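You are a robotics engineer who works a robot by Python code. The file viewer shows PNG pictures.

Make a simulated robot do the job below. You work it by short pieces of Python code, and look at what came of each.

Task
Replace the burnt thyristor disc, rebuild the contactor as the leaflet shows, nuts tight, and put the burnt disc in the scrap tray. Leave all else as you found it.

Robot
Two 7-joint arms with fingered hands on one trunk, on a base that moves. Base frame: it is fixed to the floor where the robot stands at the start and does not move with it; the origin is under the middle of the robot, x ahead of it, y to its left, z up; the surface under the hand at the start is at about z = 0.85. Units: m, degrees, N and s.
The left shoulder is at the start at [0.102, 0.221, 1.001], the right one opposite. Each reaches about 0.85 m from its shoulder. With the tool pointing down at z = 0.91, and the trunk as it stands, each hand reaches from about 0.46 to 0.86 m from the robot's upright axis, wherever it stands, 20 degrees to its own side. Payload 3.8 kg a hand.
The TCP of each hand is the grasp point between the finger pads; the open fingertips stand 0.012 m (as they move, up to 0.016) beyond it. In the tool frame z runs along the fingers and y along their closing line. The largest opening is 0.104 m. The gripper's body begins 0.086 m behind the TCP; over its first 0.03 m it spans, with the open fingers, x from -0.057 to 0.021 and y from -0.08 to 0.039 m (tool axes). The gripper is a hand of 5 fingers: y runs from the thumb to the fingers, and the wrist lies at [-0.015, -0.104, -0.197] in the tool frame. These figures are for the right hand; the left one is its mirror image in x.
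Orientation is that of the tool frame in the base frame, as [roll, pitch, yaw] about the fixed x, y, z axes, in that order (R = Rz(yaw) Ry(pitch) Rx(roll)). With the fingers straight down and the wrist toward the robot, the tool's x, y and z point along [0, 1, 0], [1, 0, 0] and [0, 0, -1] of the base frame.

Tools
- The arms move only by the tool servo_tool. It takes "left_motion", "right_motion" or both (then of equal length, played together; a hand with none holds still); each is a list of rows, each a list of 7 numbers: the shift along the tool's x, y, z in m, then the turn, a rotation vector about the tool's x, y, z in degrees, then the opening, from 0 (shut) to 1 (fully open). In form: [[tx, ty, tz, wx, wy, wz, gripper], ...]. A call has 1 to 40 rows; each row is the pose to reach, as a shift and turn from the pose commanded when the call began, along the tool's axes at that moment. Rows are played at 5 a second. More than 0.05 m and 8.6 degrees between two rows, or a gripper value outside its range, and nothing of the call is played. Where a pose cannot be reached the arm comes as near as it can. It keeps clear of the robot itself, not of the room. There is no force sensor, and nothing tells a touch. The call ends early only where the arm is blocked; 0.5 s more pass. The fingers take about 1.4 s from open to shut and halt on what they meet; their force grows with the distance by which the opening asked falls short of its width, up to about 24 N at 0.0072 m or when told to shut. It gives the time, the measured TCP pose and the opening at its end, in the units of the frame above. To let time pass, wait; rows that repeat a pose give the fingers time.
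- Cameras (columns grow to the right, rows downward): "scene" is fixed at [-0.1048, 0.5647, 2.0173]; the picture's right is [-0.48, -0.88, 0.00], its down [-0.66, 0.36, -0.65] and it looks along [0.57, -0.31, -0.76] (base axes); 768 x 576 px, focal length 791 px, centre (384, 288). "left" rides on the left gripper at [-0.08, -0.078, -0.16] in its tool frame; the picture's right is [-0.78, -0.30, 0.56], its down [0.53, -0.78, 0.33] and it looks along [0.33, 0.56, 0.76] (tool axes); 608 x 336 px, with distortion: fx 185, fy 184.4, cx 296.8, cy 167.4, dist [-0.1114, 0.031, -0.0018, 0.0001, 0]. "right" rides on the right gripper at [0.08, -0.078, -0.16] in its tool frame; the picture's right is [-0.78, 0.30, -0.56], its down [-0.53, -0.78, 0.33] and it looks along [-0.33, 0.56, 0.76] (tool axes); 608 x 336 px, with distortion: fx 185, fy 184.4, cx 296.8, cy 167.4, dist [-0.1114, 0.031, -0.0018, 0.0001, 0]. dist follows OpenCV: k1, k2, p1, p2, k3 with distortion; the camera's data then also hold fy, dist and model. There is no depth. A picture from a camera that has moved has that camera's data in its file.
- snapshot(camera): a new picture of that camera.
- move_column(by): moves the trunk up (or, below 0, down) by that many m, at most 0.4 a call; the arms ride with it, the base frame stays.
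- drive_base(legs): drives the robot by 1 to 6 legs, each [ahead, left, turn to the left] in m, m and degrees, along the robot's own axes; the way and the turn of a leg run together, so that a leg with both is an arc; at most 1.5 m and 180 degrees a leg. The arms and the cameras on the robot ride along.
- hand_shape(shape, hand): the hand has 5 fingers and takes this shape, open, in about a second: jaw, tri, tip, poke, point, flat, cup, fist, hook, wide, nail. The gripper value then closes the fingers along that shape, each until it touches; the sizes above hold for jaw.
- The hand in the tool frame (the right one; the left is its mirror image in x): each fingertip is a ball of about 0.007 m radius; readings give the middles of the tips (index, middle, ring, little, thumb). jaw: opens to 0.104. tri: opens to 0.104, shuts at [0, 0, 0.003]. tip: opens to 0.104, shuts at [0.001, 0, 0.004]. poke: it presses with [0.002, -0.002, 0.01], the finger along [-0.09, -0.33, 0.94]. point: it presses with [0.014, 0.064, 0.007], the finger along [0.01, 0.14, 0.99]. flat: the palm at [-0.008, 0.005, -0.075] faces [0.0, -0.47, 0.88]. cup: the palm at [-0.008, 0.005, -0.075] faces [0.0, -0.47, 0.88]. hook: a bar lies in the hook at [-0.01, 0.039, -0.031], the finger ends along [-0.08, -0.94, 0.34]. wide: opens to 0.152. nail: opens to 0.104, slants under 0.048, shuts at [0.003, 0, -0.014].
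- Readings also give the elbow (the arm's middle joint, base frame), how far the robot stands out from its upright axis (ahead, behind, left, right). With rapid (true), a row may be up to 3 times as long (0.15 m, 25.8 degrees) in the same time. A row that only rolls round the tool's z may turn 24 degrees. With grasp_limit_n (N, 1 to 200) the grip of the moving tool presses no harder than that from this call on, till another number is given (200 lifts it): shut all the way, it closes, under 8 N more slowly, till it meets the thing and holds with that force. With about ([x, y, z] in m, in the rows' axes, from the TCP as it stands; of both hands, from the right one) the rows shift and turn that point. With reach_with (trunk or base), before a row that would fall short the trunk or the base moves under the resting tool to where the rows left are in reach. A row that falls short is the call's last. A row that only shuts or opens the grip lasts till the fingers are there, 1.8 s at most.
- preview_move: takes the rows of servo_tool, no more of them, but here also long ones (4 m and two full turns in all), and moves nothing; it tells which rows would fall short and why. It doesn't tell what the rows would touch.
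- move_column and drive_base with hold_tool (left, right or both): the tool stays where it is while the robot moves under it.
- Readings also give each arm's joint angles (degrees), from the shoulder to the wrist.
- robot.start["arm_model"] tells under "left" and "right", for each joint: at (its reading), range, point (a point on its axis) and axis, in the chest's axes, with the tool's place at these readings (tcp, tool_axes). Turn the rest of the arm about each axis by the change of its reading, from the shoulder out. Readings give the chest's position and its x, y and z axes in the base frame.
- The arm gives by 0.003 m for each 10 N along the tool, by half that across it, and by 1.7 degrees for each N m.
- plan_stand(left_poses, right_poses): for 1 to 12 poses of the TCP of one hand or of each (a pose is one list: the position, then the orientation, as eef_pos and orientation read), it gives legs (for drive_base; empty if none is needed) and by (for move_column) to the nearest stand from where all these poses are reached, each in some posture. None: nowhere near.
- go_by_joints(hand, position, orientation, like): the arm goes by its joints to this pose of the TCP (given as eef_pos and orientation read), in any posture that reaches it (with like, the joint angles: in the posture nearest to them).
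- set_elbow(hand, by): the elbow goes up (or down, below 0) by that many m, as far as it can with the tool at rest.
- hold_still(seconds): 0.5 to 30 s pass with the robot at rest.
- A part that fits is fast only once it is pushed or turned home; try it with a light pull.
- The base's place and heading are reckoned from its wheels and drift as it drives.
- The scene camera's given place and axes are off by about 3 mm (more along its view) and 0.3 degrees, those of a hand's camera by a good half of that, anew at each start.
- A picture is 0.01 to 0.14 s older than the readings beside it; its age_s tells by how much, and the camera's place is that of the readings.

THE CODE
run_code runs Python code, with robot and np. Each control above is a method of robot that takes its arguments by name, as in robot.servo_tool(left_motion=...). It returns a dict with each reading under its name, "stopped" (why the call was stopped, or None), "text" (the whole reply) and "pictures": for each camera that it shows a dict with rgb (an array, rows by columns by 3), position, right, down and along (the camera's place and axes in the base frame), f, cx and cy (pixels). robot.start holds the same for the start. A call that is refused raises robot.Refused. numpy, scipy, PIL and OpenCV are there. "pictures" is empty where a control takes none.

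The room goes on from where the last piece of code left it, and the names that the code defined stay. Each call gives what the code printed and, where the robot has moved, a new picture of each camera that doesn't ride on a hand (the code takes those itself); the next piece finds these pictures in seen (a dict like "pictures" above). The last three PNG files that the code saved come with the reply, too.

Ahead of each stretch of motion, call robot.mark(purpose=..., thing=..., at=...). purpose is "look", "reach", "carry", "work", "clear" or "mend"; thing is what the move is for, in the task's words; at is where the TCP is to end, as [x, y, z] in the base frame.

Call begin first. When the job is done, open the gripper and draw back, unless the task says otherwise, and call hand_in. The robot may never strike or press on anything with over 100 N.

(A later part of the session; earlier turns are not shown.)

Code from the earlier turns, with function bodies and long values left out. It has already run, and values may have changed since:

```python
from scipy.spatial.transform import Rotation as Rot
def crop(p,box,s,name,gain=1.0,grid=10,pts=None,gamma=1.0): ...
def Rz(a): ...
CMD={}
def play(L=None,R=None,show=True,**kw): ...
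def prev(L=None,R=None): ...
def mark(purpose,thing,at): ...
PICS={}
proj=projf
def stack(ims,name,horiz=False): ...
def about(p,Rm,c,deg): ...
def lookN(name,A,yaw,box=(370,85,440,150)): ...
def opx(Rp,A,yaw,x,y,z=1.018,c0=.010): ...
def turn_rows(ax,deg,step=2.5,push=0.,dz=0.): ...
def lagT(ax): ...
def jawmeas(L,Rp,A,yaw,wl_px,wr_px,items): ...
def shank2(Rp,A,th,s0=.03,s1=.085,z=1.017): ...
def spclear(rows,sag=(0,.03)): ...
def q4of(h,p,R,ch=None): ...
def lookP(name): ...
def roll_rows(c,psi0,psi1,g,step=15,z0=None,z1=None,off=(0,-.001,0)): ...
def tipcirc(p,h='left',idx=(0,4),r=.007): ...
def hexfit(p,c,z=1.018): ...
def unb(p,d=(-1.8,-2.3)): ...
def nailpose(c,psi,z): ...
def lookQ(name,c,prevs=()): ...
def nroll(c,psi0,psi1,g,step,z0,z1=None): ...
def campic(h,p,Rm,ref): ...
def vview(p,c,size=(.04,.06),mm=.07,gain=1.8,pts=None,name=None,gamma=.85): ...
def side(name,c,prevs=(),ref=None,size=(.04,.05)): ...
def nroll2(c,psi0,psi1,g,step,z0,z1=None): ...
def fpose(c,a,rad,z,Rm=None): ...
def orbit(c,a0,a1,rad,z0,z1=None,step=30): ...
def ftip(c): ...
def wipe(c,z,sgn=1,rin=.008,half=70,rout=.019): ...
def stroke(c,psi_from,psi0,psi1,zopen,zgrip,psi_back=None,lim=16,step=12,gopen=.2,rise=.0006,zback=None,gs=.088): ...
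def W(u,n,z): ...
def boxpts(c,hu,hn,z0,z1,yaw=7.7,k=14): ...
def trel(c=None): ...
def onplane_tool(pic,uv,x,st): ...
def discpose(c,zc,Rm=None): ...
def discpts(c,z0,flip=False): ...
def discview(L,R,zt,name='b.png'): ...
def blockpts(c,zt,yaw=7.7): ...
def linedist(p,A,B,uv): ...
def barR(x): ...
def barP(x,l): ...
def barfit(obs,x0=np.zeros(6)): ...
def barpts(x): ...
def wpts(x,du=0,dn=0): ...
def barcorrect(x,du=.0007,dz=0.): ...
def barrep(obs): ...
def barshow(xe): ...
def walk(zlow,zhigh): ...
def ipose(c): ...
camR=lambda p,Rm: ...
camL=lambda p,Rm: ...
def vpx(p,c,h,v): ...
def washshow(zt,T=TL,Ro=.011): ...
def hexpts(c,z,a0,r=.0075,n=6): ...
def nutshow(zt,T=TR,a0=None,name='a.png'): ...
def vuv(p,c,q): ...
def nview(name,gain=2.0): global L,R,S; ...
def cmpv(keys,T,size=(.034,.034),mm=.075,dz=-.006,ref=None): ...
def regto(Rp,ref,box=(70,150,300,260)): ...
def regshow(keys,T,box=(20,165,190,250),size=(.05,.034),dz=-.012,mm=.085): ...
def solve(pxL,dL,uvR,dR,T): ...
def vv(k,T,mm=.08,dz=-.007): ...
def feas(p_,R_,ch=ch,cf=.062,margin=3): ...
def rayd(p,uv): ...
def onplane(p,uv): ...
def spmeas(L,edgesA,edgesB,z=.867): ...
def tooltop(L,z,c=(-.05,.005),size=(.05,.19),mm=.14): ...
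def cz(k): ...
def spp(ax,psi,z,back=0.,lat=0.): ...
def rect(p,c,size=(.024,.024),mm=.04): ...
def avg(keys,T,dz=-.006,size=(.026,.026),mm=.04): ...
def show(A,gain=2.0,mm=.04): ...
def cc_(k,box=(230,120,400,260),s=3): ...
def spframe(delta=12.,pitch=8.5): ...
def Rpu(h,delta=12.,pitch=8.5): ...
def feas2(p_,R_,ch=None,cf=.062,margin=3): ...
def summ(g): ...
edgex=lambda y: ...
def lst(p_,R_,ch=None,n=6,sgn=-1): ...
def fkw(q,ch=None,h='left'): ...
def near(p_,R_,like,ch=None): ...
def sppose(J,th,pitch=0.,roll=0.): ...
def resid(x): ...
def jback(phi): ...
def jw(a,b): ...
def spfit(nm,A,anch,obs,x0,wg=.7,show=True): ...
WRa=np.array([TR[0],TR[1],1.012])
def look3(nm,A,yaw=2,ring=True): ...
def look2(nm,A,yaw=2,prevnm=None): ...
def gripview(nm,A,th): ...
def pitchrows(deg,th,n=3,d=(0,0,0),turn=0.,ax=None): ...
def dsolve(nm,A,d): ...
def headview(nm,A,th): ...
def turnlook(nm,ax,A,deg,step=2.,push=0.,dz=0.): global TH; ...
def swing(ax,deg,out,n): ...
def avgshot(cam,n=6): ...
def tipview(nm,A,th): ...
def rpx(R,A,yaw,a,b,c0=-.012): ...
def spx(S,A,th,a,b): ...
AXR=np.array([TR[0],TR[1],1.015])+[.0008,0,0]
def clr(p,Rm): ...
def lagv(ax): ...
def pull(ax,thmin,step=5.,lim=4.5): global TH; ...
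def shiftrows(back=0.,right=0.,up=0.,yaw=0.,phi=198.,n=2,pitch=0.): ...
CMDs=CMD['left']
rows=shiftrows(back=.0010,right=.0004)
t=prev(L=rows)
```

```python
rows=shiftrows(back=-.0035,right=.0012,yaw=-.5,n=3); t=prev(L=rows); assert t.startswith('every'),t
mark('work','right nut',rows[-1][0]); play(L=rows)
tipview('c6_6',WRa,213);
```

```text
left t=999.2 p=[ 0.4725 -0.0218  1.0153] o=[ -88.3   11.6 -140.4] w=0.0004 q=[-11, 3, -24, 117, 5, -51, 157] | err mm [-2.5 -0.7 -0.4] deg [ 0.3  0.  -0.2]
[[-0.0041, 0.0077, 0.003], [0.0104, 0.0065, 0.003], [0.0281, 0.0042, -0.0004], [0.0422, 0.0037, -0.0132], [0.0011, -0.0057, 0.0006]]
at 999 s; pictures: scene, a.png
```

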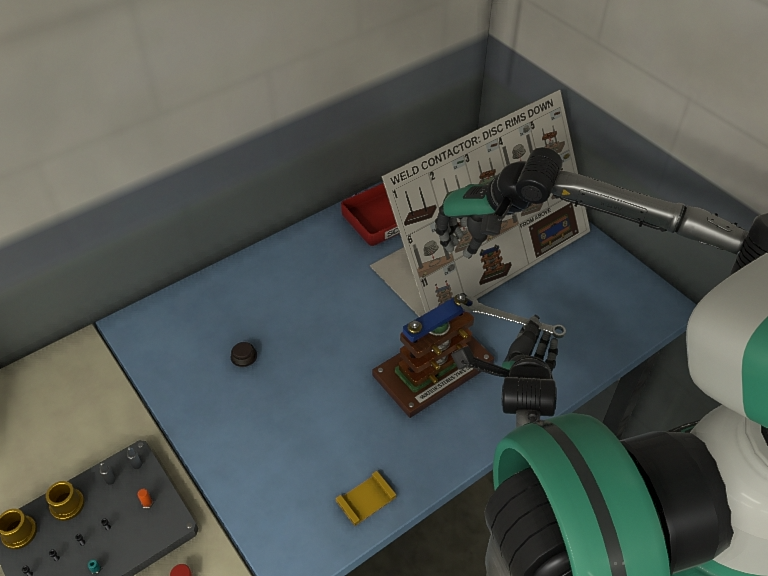

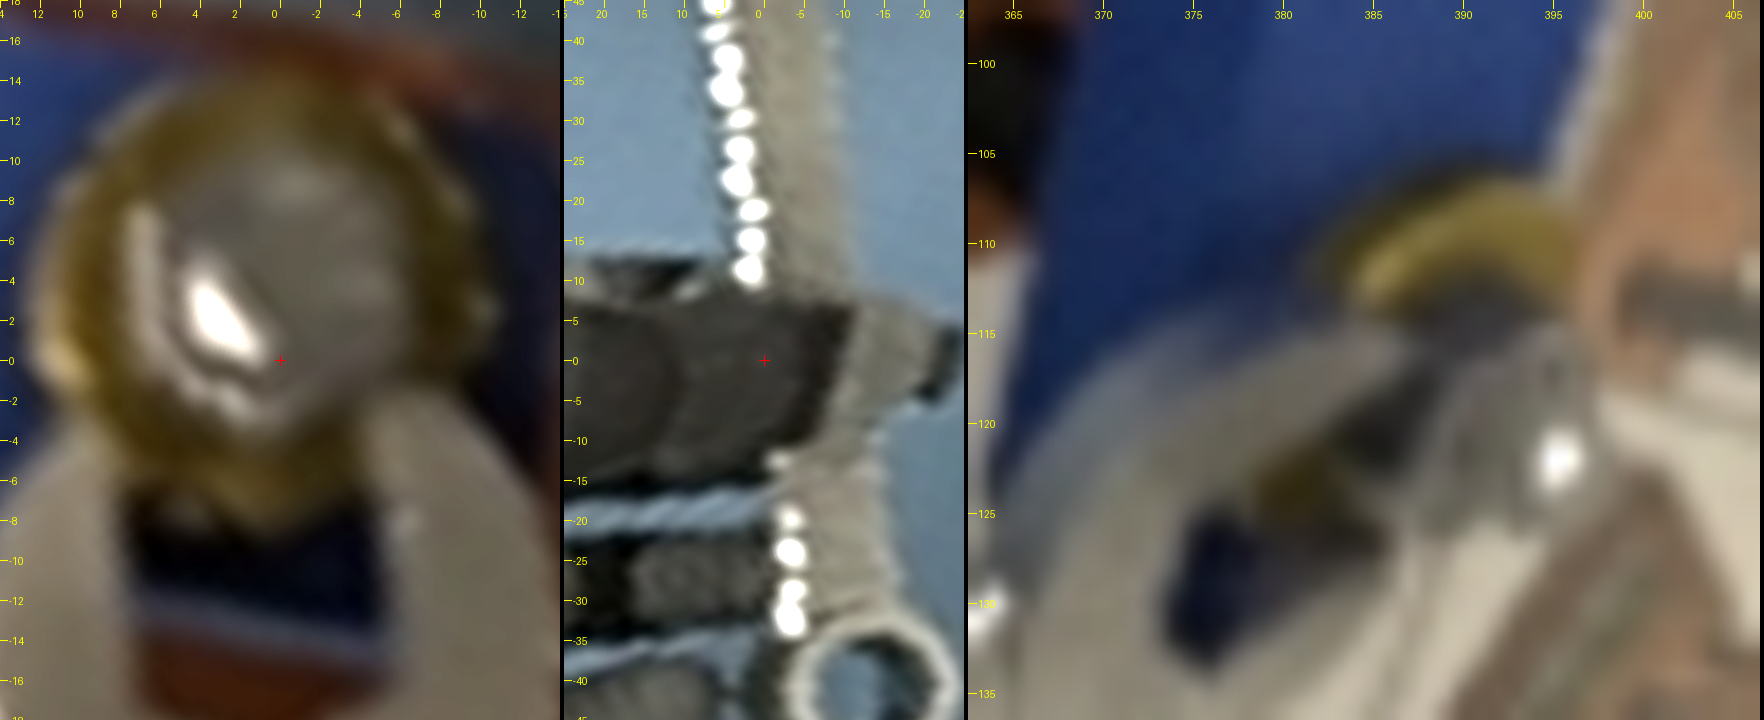

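```python
def tweak(back=0.,right=0.,up=0.,yaw=0.,pitch=0.,roll=0.,phi=198.,n=2):
    p,Rm=CMD['left']; d=back*jback(phi)+right*jback(phi+90)+np.array([0,0,up]); o=[]
    lat=Rz(phi+15-180)@[0,1,0]; fw=Rz(phi+15-180)@[1,0,0]
    for k in range(1,n+1):
        Q=Rot.from_rotvec(lat*np.radians(pitch*k/n)).as_matrix()@Rot.from_rotvec(fw*np.radians(roll*k/n)).as_matrix()
        o.append((p+d*k/n,Rz(yaw*k/n)@Q@Rm,0.))
    return o
rows=tweak(back=.0008,pitch=-1.3,roll=3.,n=3); t=prev(L=rows); assert t.startswith('every'),t
mark('work','right nut',rows[-1][0]); play(L=rows)
tipview('c6_7',WRa,213);
```

```text
left t=1000.3 p=[ 0.4719 -0.0223  1.016 ] o=[ -91.2   13.  -140.8] w=0.0004 q=[-10, 2, -25, 117, 2, -54, 158] | err mm [-2.3 -0.9  0.3] deg [ 0.2  0.2 -0. ]
[[-0.0041, 0.0077, 0.003], [0.0104, 0.0065, 0.003], [0.0281, 0.0042, -0.0004], [0.0422, 0.0037, -0.0132], [0.0003, -0.006, 0.0029]]
at 1000 s; pictures: scene, a.png
```

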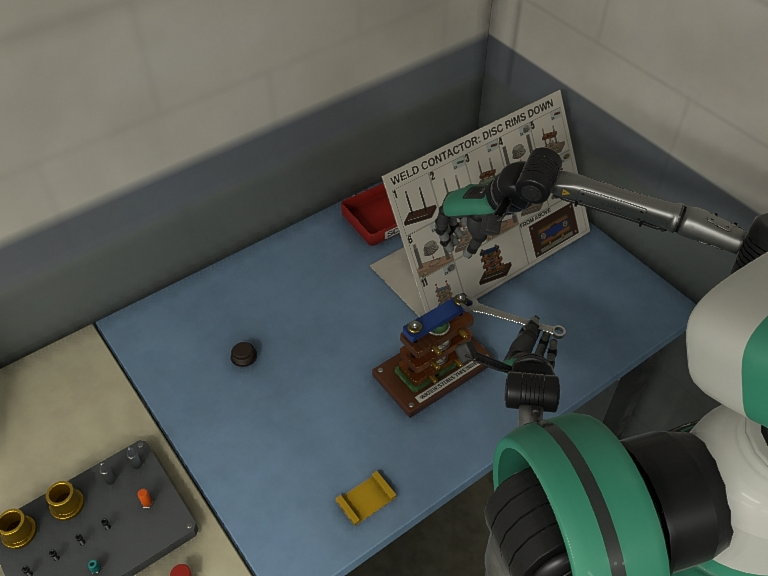

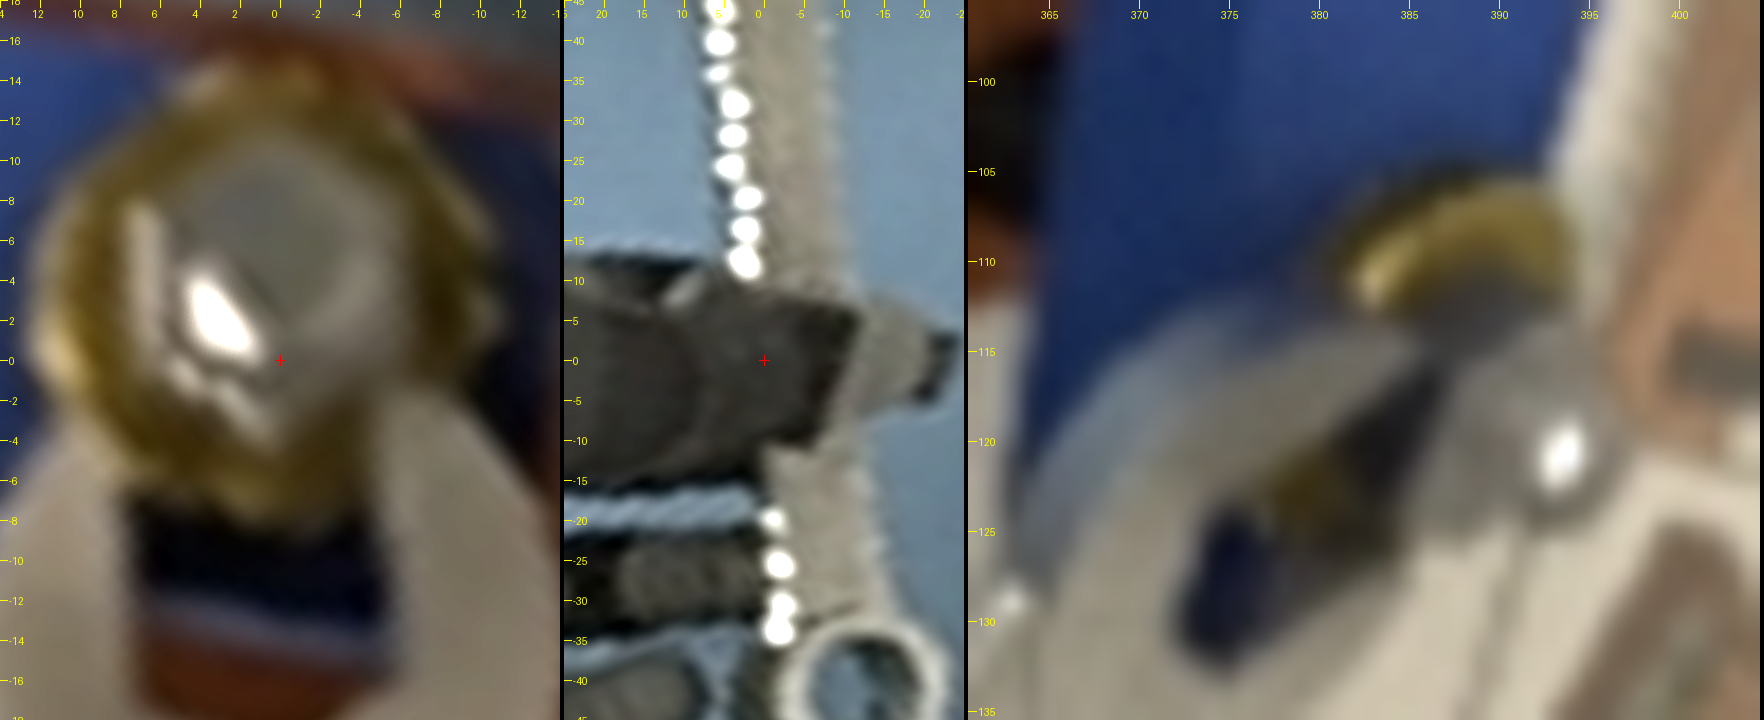

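```python
rows=tweak(back=.0008,pitch=-2.,roll=1.,n=3); t=prev(L=rows); assert t.startswith('every'),t
mark('work','right nut',rows[-1][0]); play(L=rows)
tipview('c6_8',WRa,213);
```

```text
left t=1001.1 p=[ 0.4717 -0.0224  1.0162] o=[ -91.6   15.1 -140.9] w=0.0005 q=[-10, 2, -25, 117, 0, -54, 158] | err mm [-1.8 -0.8  0.5] deg [-0.1 -0.  -0. ]
[[-0.0033, 0.0089, 0.0036], [0.0104, 0.0065, 0.003], [0.0276, 0.0032, -0.0009], [0.0422, 0.0037, -0.0132], [-0.0002, -0.006, 0.0011]]
at 1001 s; pictures: scene, a.png
```

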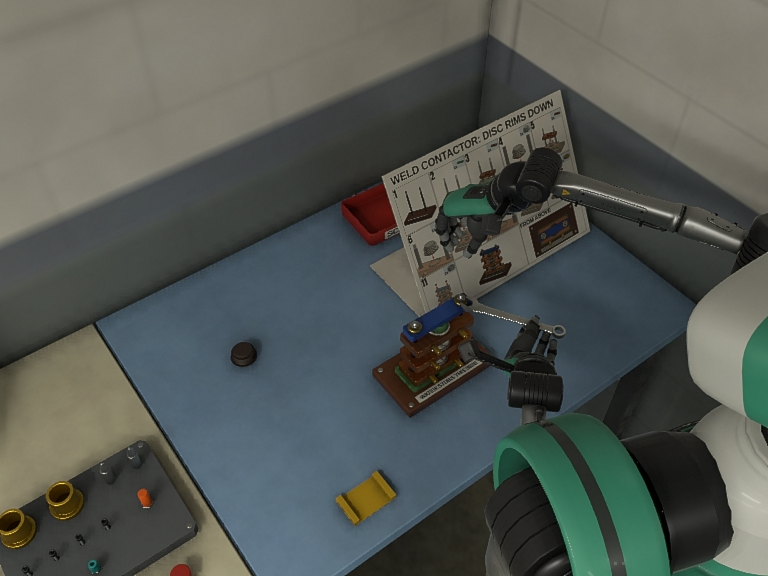

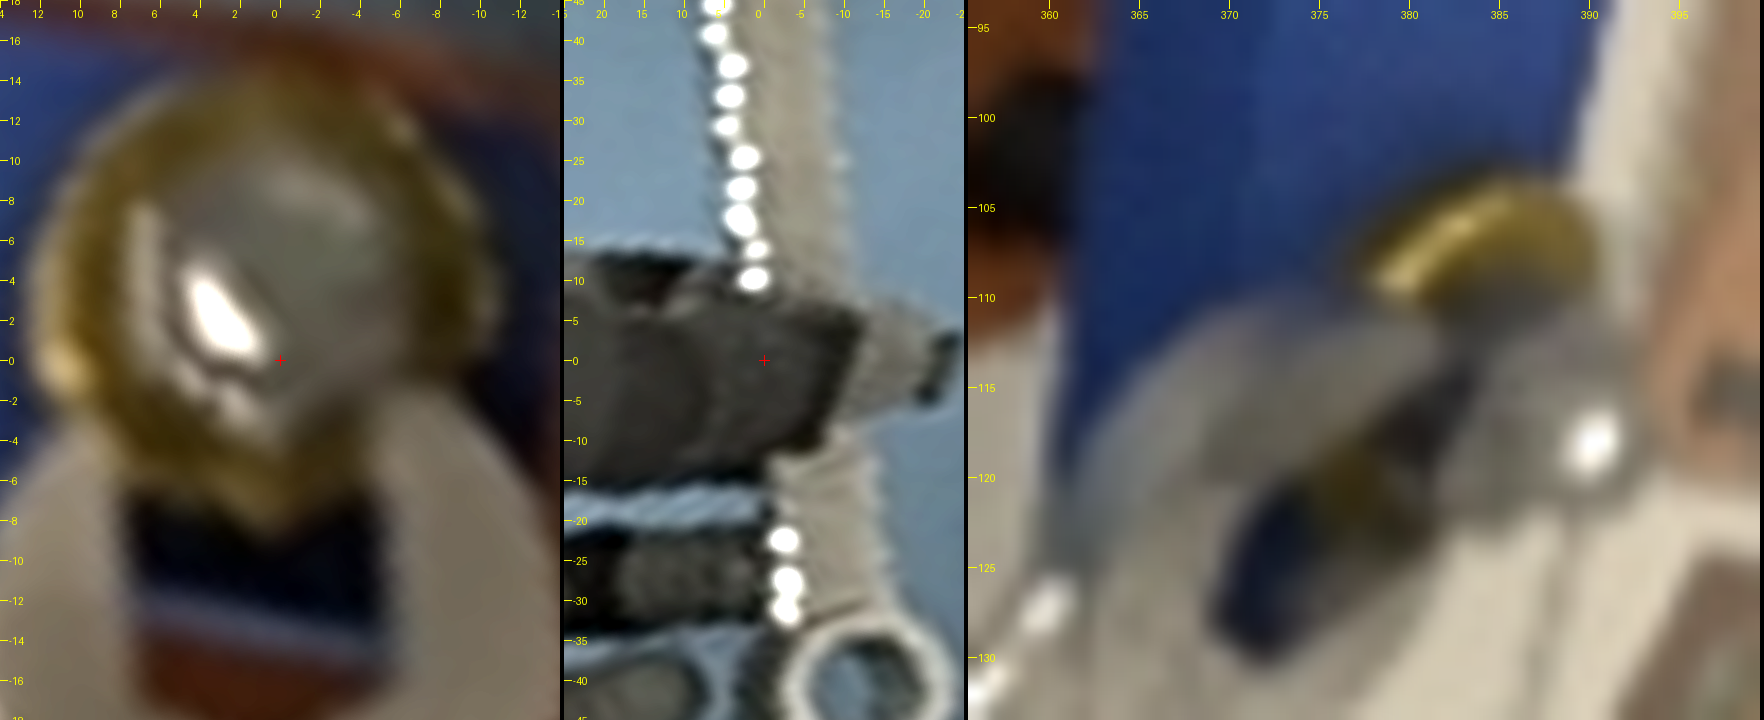

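```python
rows=tweak(back=.0008,pitch=-2.5,roll=1.,n=3); t=prev(L=rows); assert t.startswith('every'),t
mark('work','right nut',rows[-1][0]); play(L=rows)
tipview('c6_9',WRa,213);
```

```text
left t=1001.9 p=[ 0.4707 -0.0211  1.0156] o=[ -92.7   17.4 -141.7] w=0.0005 q=[-10, 2, -26, 118, -2, -55, 158] | err mm [-2.   0.8 -0.1] deg [-0.1  0.4 -0.5]
[[-0.0058, 0.0083, 0.0031], [0.0104, 0.0065, 0.003], [0.0269, 0.0017, -0.0014], [0.0422, 0.0037, -0.0132], [0.0007, -0.0065, 0.0022]]
at 1002 s; pictures: scene, a.png
```

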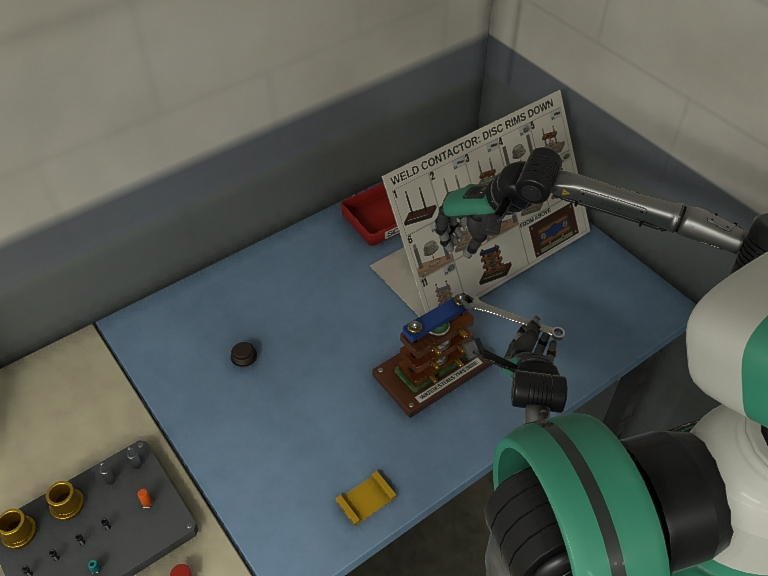

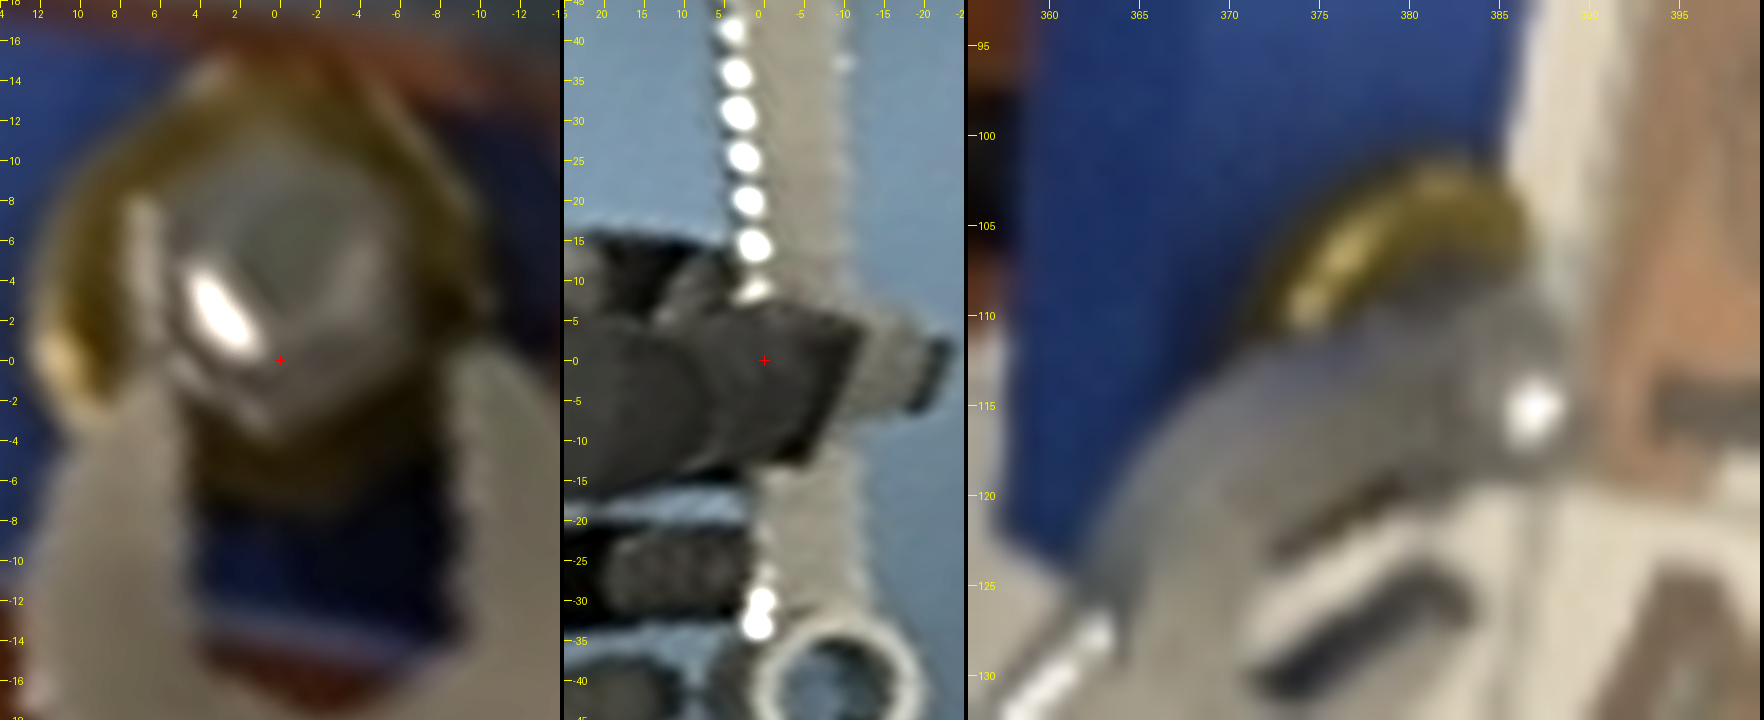

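```python
def jawover(nm,pts,zs,A=WRa,yw=18,anch=None):
    R=PICS[nm,'r']; L=PICS[nm,'l']; out=[]
    # nut centre in the ortho picture is at (4.0 fwd, +0.5 left) of the cross
    c0=A+Rz(yw)@[-.005,-.0015,0]
    nut=np.array([*(c0+Rz(yw)@[.004,.0005,0])[:2],1.018])
    st=nut+[0,0,.0065]
    for z in zs:
        P=[]
        for lat,fw in pts:
            X=np.array([*(c0+Rz(yw)@[fw*1e-3,lat*1e-3,0])[:2],1.018]); c=R['position']; X=c+(X-c)*(z-c[2])/(X[2]-c[2]); P.append(X)
        w=[np.array([*nut[:2],1.012])+.0118*jback(a) for a in range(0,360,20)]
        off=np.array(anch)-proj(L,np.array([*nut[:2],1.012]))[0]
        uv=proj(L,np.array(P+w+[st]))+off
        u=np.round(anch).astype(int)
        out.append(crop(L,(u[0]-24,u[1]-14,u[0]+14,u[1]+28),15,None,gain=1.7,grid=5,pts=uv))
    stack(out,'b.png',True)
pts=[(5.6,-.5),(5.2,-4),(4.8,-9),(4.4,-14.5),(1,-16.5),(-2.3,-17.7),(-6,-16),(-9.3,-13.5),(-8.8,-7),(-8.4,0.3),(8,-1.5),(10.5,-5),(12,-10),(12.8,-16)]
jawover('c6_9',pts,[1.020,1.023,1.026],anch=(379.5,111.5))
```

```text
at 1002 s; pictures: b.png
```

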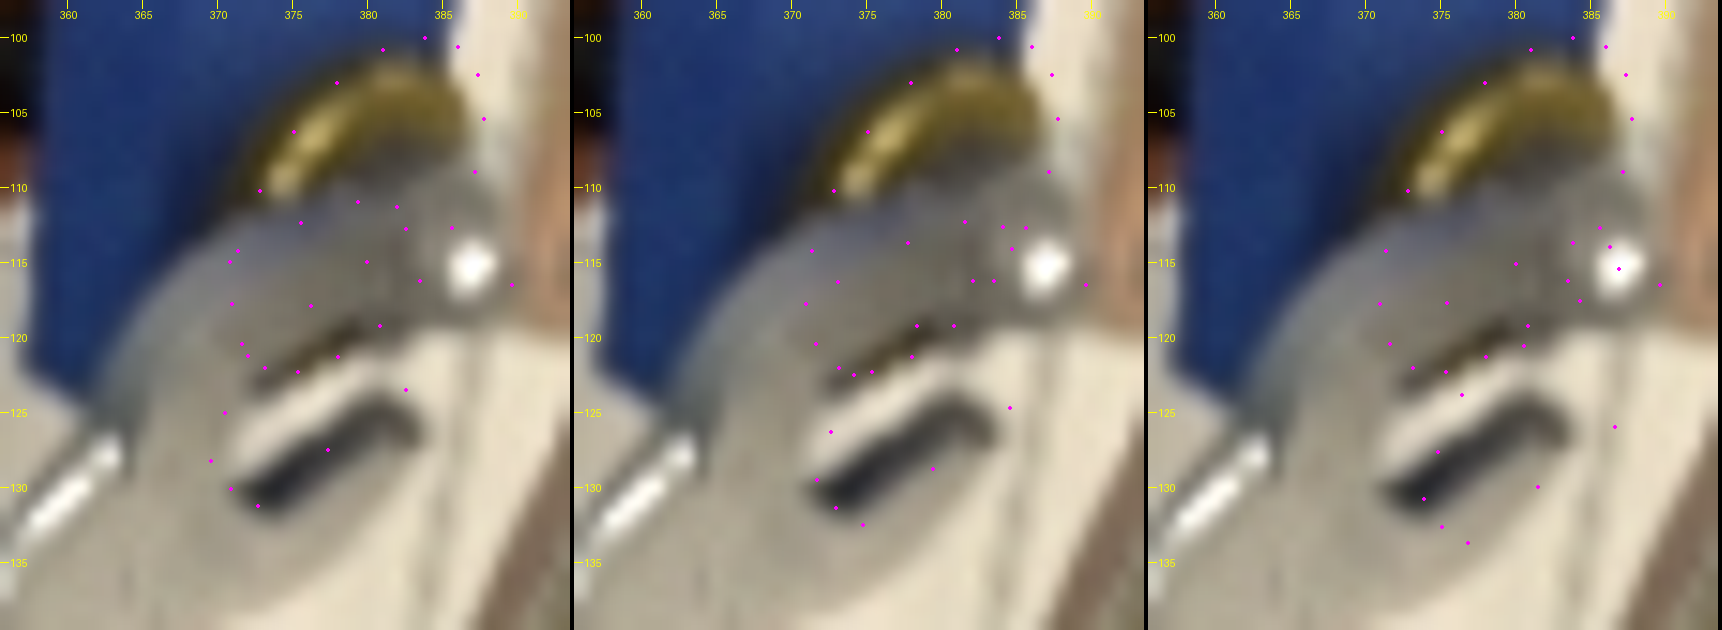

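```python
rows=tweak(back=.0004,right=-.0012,pitch=2.8,roll=-1.,n=3); t=prev(L=rows); assert t.startswith('every'),t
mark('work','right nut',rows[-1][0]); play(L=rows)
tipview('c6_10',WRa,213);
```

```text
left t=1003.2 p=[ 0.4692 -0.02    1.0155] o=[ -92.    14.8 -141.1] w=0.0000 q=[-10, 2, -25, 118, 0, -55, 158] | err mm [-2.8  0.8 -0.2] deg [ 0.1  0.2 -0.2]
[[-0.0058, 0.0083, 0.0031], [0.0104, 0.0065, 0.003], [0.0272, 0.0035, -0.0015], [0.0422, 0.0037, -0.0132], [-0.0008, -0.0062, 0.0033]]
at 1003 s; pictures: scene, a.png
```

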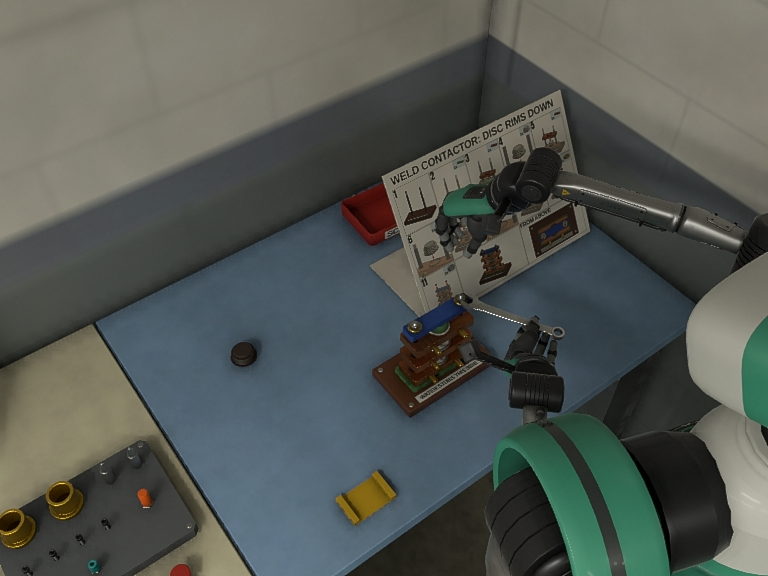

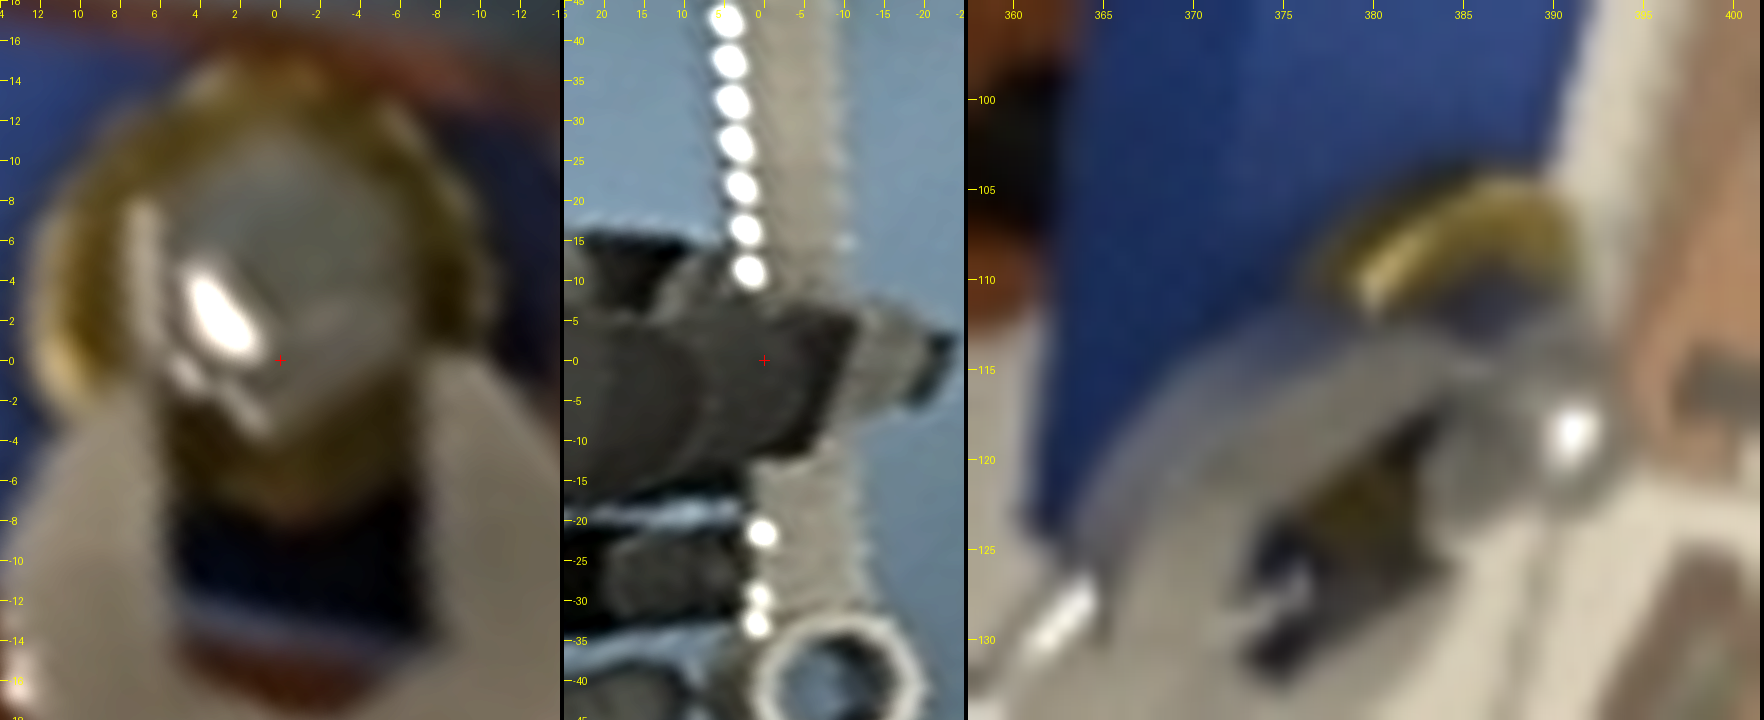

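```python
rows=tweak(back=-.0035,right=-.0008,pitch=.6,yaw=-.2,n=3); t=prev(L=rows); assert t.startswith('every'),t
mark('work','right nut',rows[-1][0]); play(L=rows)
tipview('c6_11',WRa,213);
```

```text
left t=1004.1 p=[ 0.4723 -0.0193  1.0148] o=[ -92.    14.5 -141.1] w=0.0003 q=[-10, 2, -25, 118, 1, -55, 158] | err mm [-2.7 -0.3 -0.9] deg [ 0.3 -0.1  0. ]
[[-0.0058, 0.0083, 0.0031], [0.012, 0.006, 0.0033], [0.0272, 0.0035, -0.0015], [0.0422, 0.0037, -0.0132], [0.0002, -0.0051, 0.0025]]
at 1004 s; pictures: scene, a.png
```

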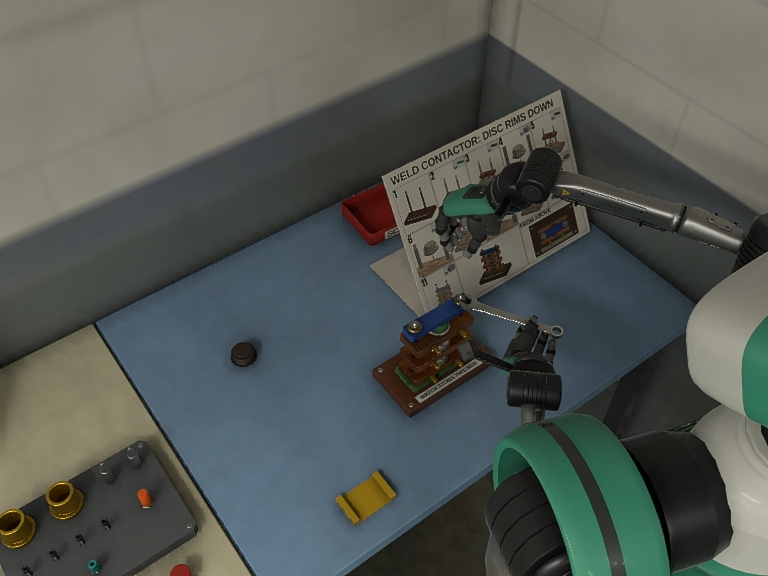

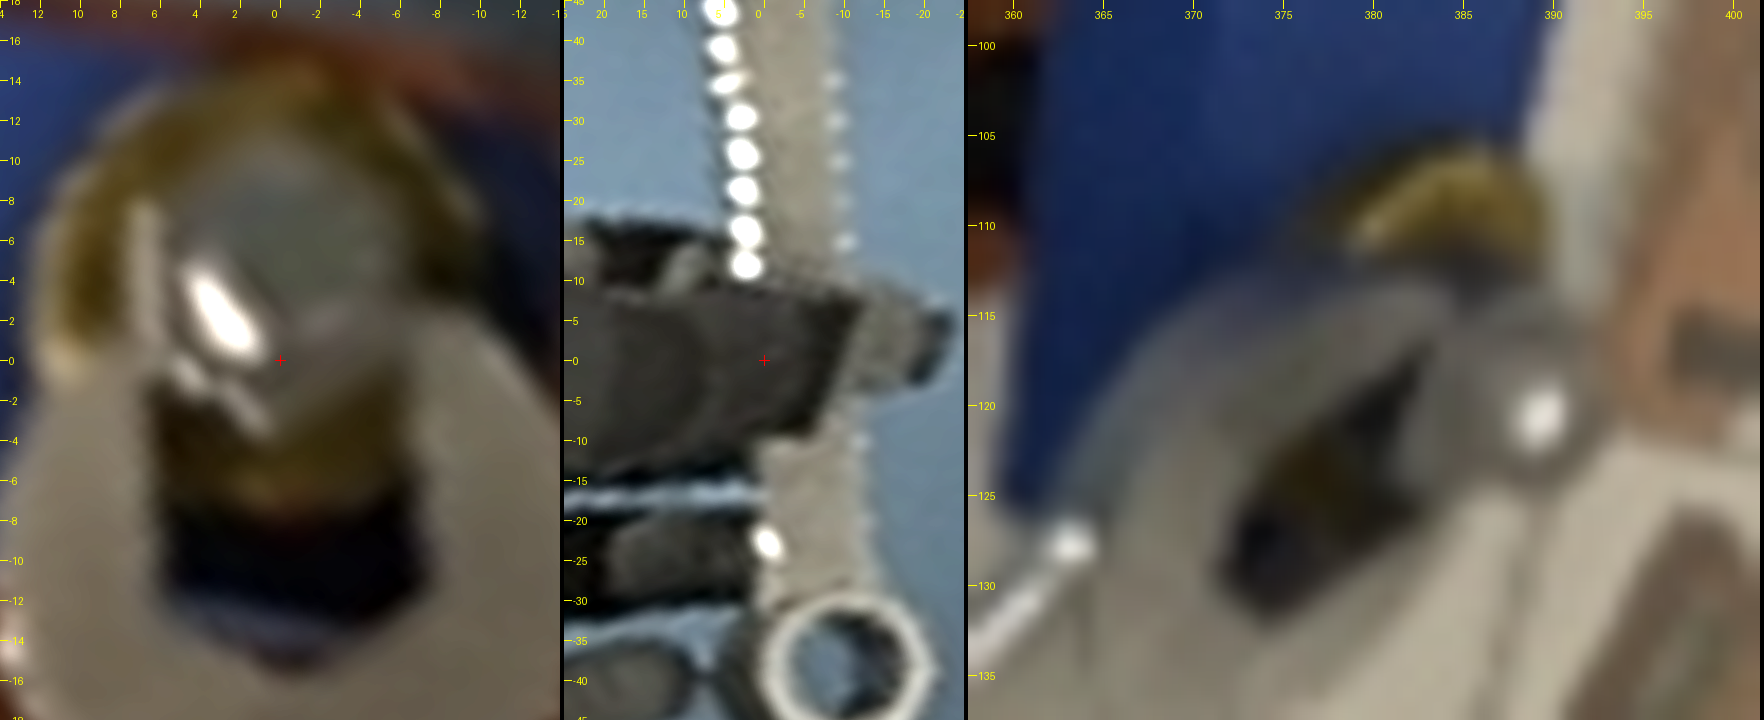

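```python
rows=pitchrows(0,213,4,d=-.004*jback(199),turn=-2.5,ax=AXR); t=prev(L=rows); assert t.startswith('every'),t
mark('work','right nut',rows[-1][0]); play(L=rows)
tipview('c6_12',WRa,213);
```

```text
left t=1005.2 p=[ 0.4753 -0.0121  1.0172] o=[ -91.9   14.1 -143.6] w=0.0003 q=[-9, 5, -24, 118, 7, -56, 155] | err mm [-0.6  1.5  1.5] deg [-0.   0.2  0. ]
[[-0.0058, 0.0083, 0.0031], [0.012, 0.006, 0.0033], [0.0272, 0.0035, -0.0015], [0.0422, 0.0037, -0.0132], [0.0001, -0.0058, 0.0019]]
at 1005 s; pictures: scene, a.png
```

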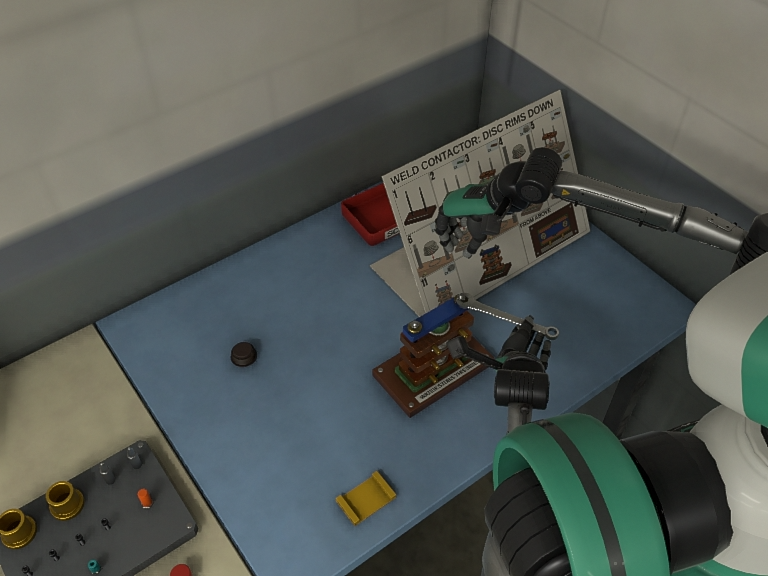

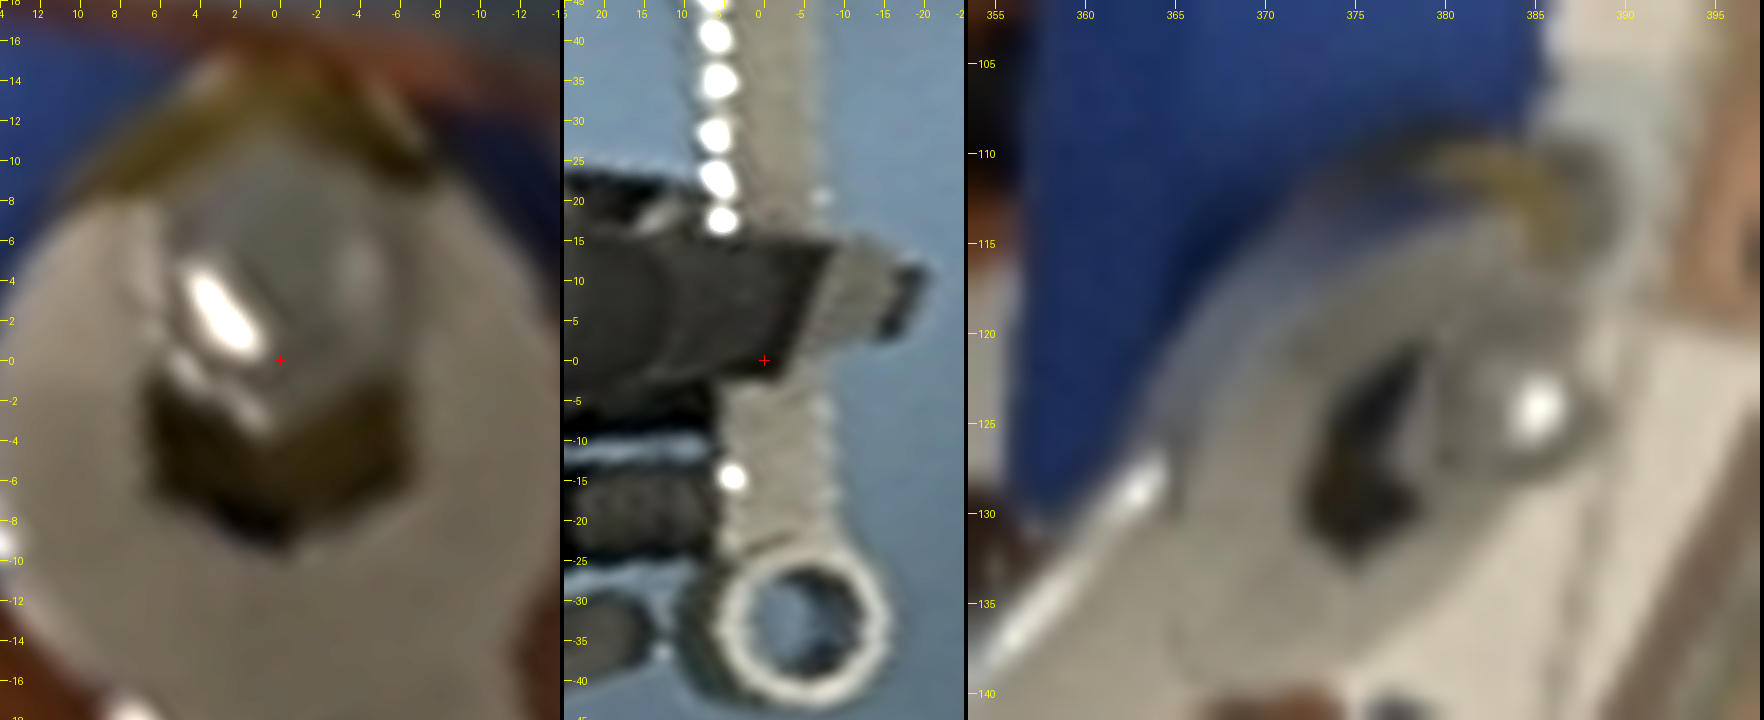

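```python
rows=pitchrows(1.2,213,4,d=-.006*jback(198.5),turn=-.8,ax=AXR); t=prev(L=rows); assert t.startswith('every'),t
mark('work','right nut',rows[-1][0]); play(L=rows); TH=213.
headview('c6_13',WRa,213); print(lagT(AXR))
```

```text
left t=1006.4 p=[ 0.4782 -0.0107  1.0153] o=[ -92.    13.1 -144.4] w=0.0000 q=[-7, 7, -23, 118, 10, -56, 155] | err mm [-2.6 -0.2 -0.4] deg [0.1 0.  0. ]
[[-0.0039, 0.0091, 0.0038], [0.012, 0.006, 0.0033], [0.0273, 0.0034, 0.0003], [0.0422, 0.0037, -0.0132], [0.0011, -0.0061, 0.0032]]
[[-103.9, -5.0, -4.8], [-120.0, -5.3, -5.4], [-135.7, -3.1, -6.2], [-150.8, 9.7, -9.4], [-112.2, -5.3, 8.9]]
lag tang -1.3 rad 2.2 z -0.4
at 1006 s; pictures: scene, a.png, b.png
```

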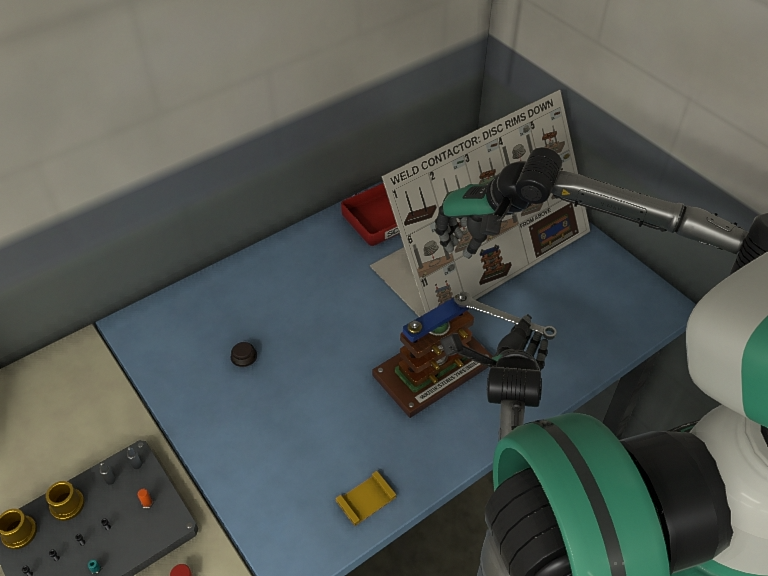

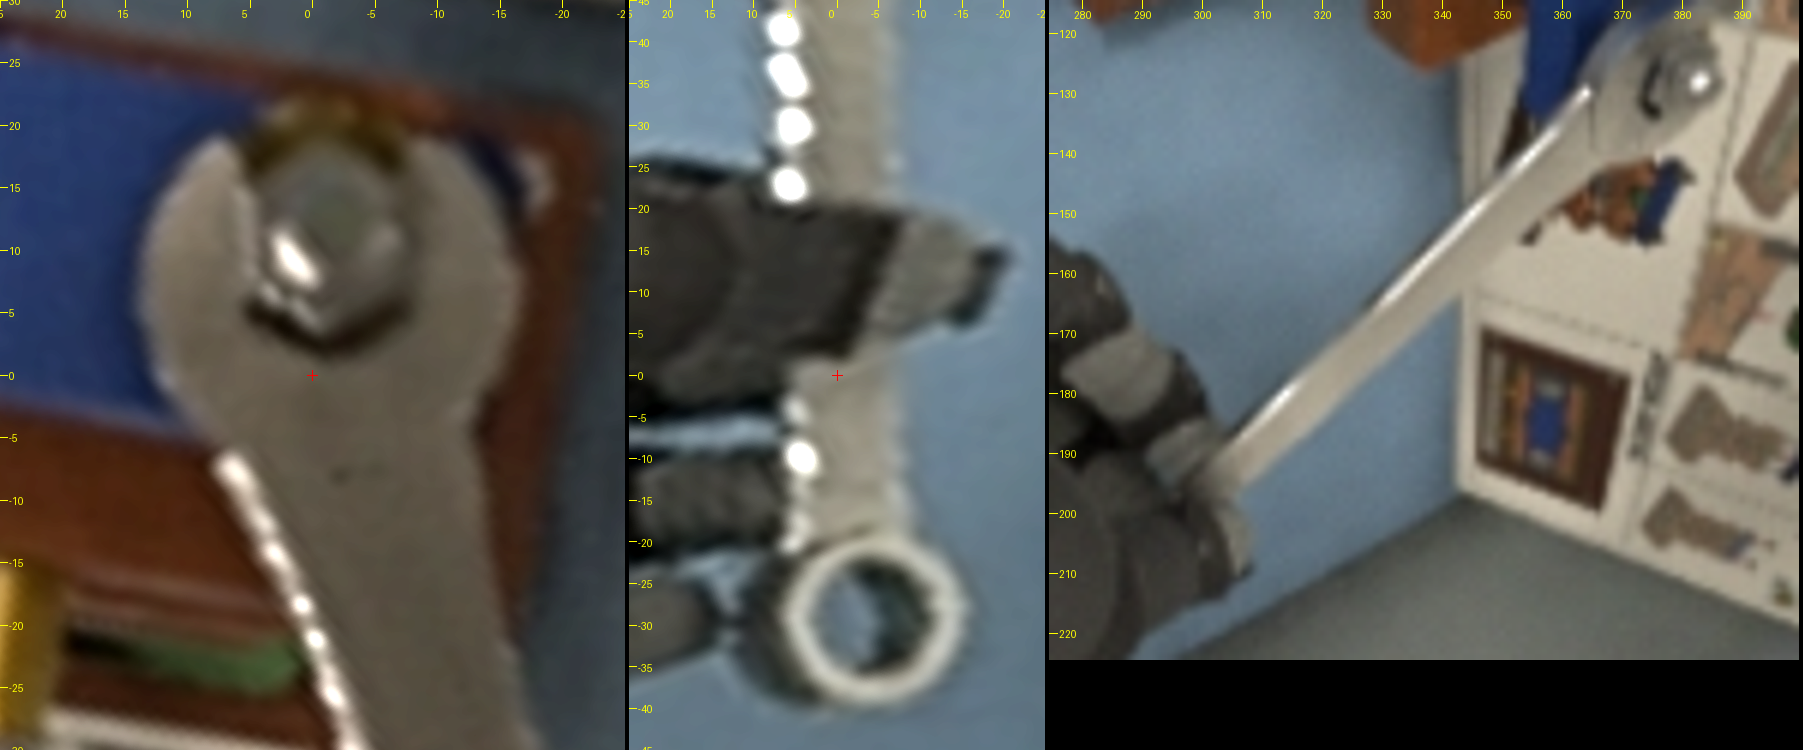

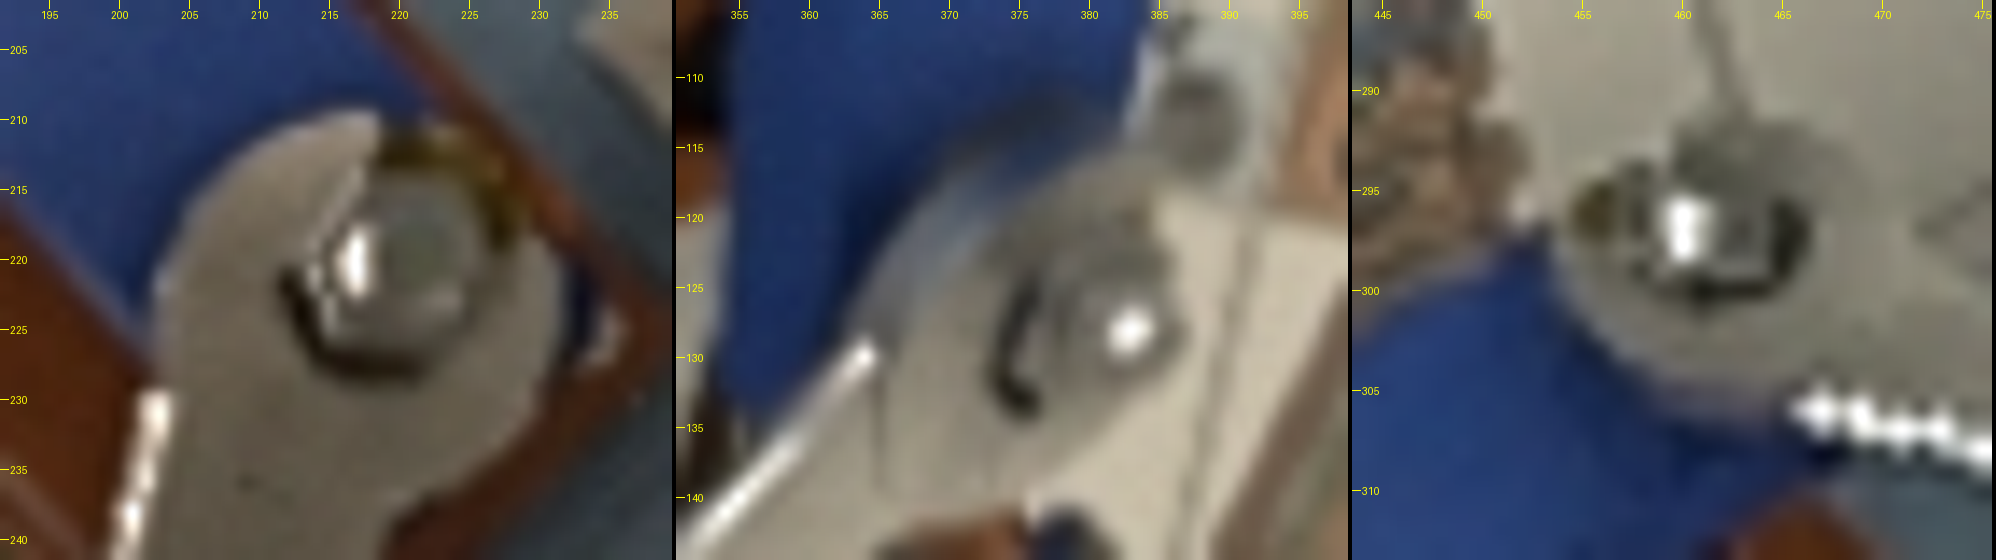

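```python
rows=pitchrows(1.5,213,3,d=-.0014*jback(198),turn=-5,ax=AXR); t=prev(L=rows); assert t.startswith('every'),t
mark('work','right nut',rows[-1][0]); play(L=rows,show=False); TH=208.; print(TH,lagT(AXR))
if lagv(AXR)<4.5: pull(AXR,183.)
headview('c6_14',WRa,TH);
```

```text
208.0 lag tang 0.3 rad 2.4 z 0.7
203.0 lag tang 0.5 rad 3.1 z -0.5
198.0 lag tang -0.5 rad 1.6 z -0.7
193.0 lag tang -0.4 rad 2.2 z 1.0
188.0 lag tang 1.9 rad 3.6 z 1.8
183.0 lag tang 0.5 rad 4.0 z -0.3
[[-0.0083, 0.0088, 0.0045], [0.0103, 0.0064, 0.0037], [0.027, 0.0034, -0.0009], [0.0422, 0.0037, -0.0132], [-0.0003, -0.007, 0.003]]
[[-100.0, -7.4, -3.7], [-118.8, -7.4, -5.1], [-135.9, -3.6, -5.4], [-151.3, 8.2, -8.3], [-111.1, -6.9, 10.2]]
at 1012 s; pictures: scene, a.png, b.png
```

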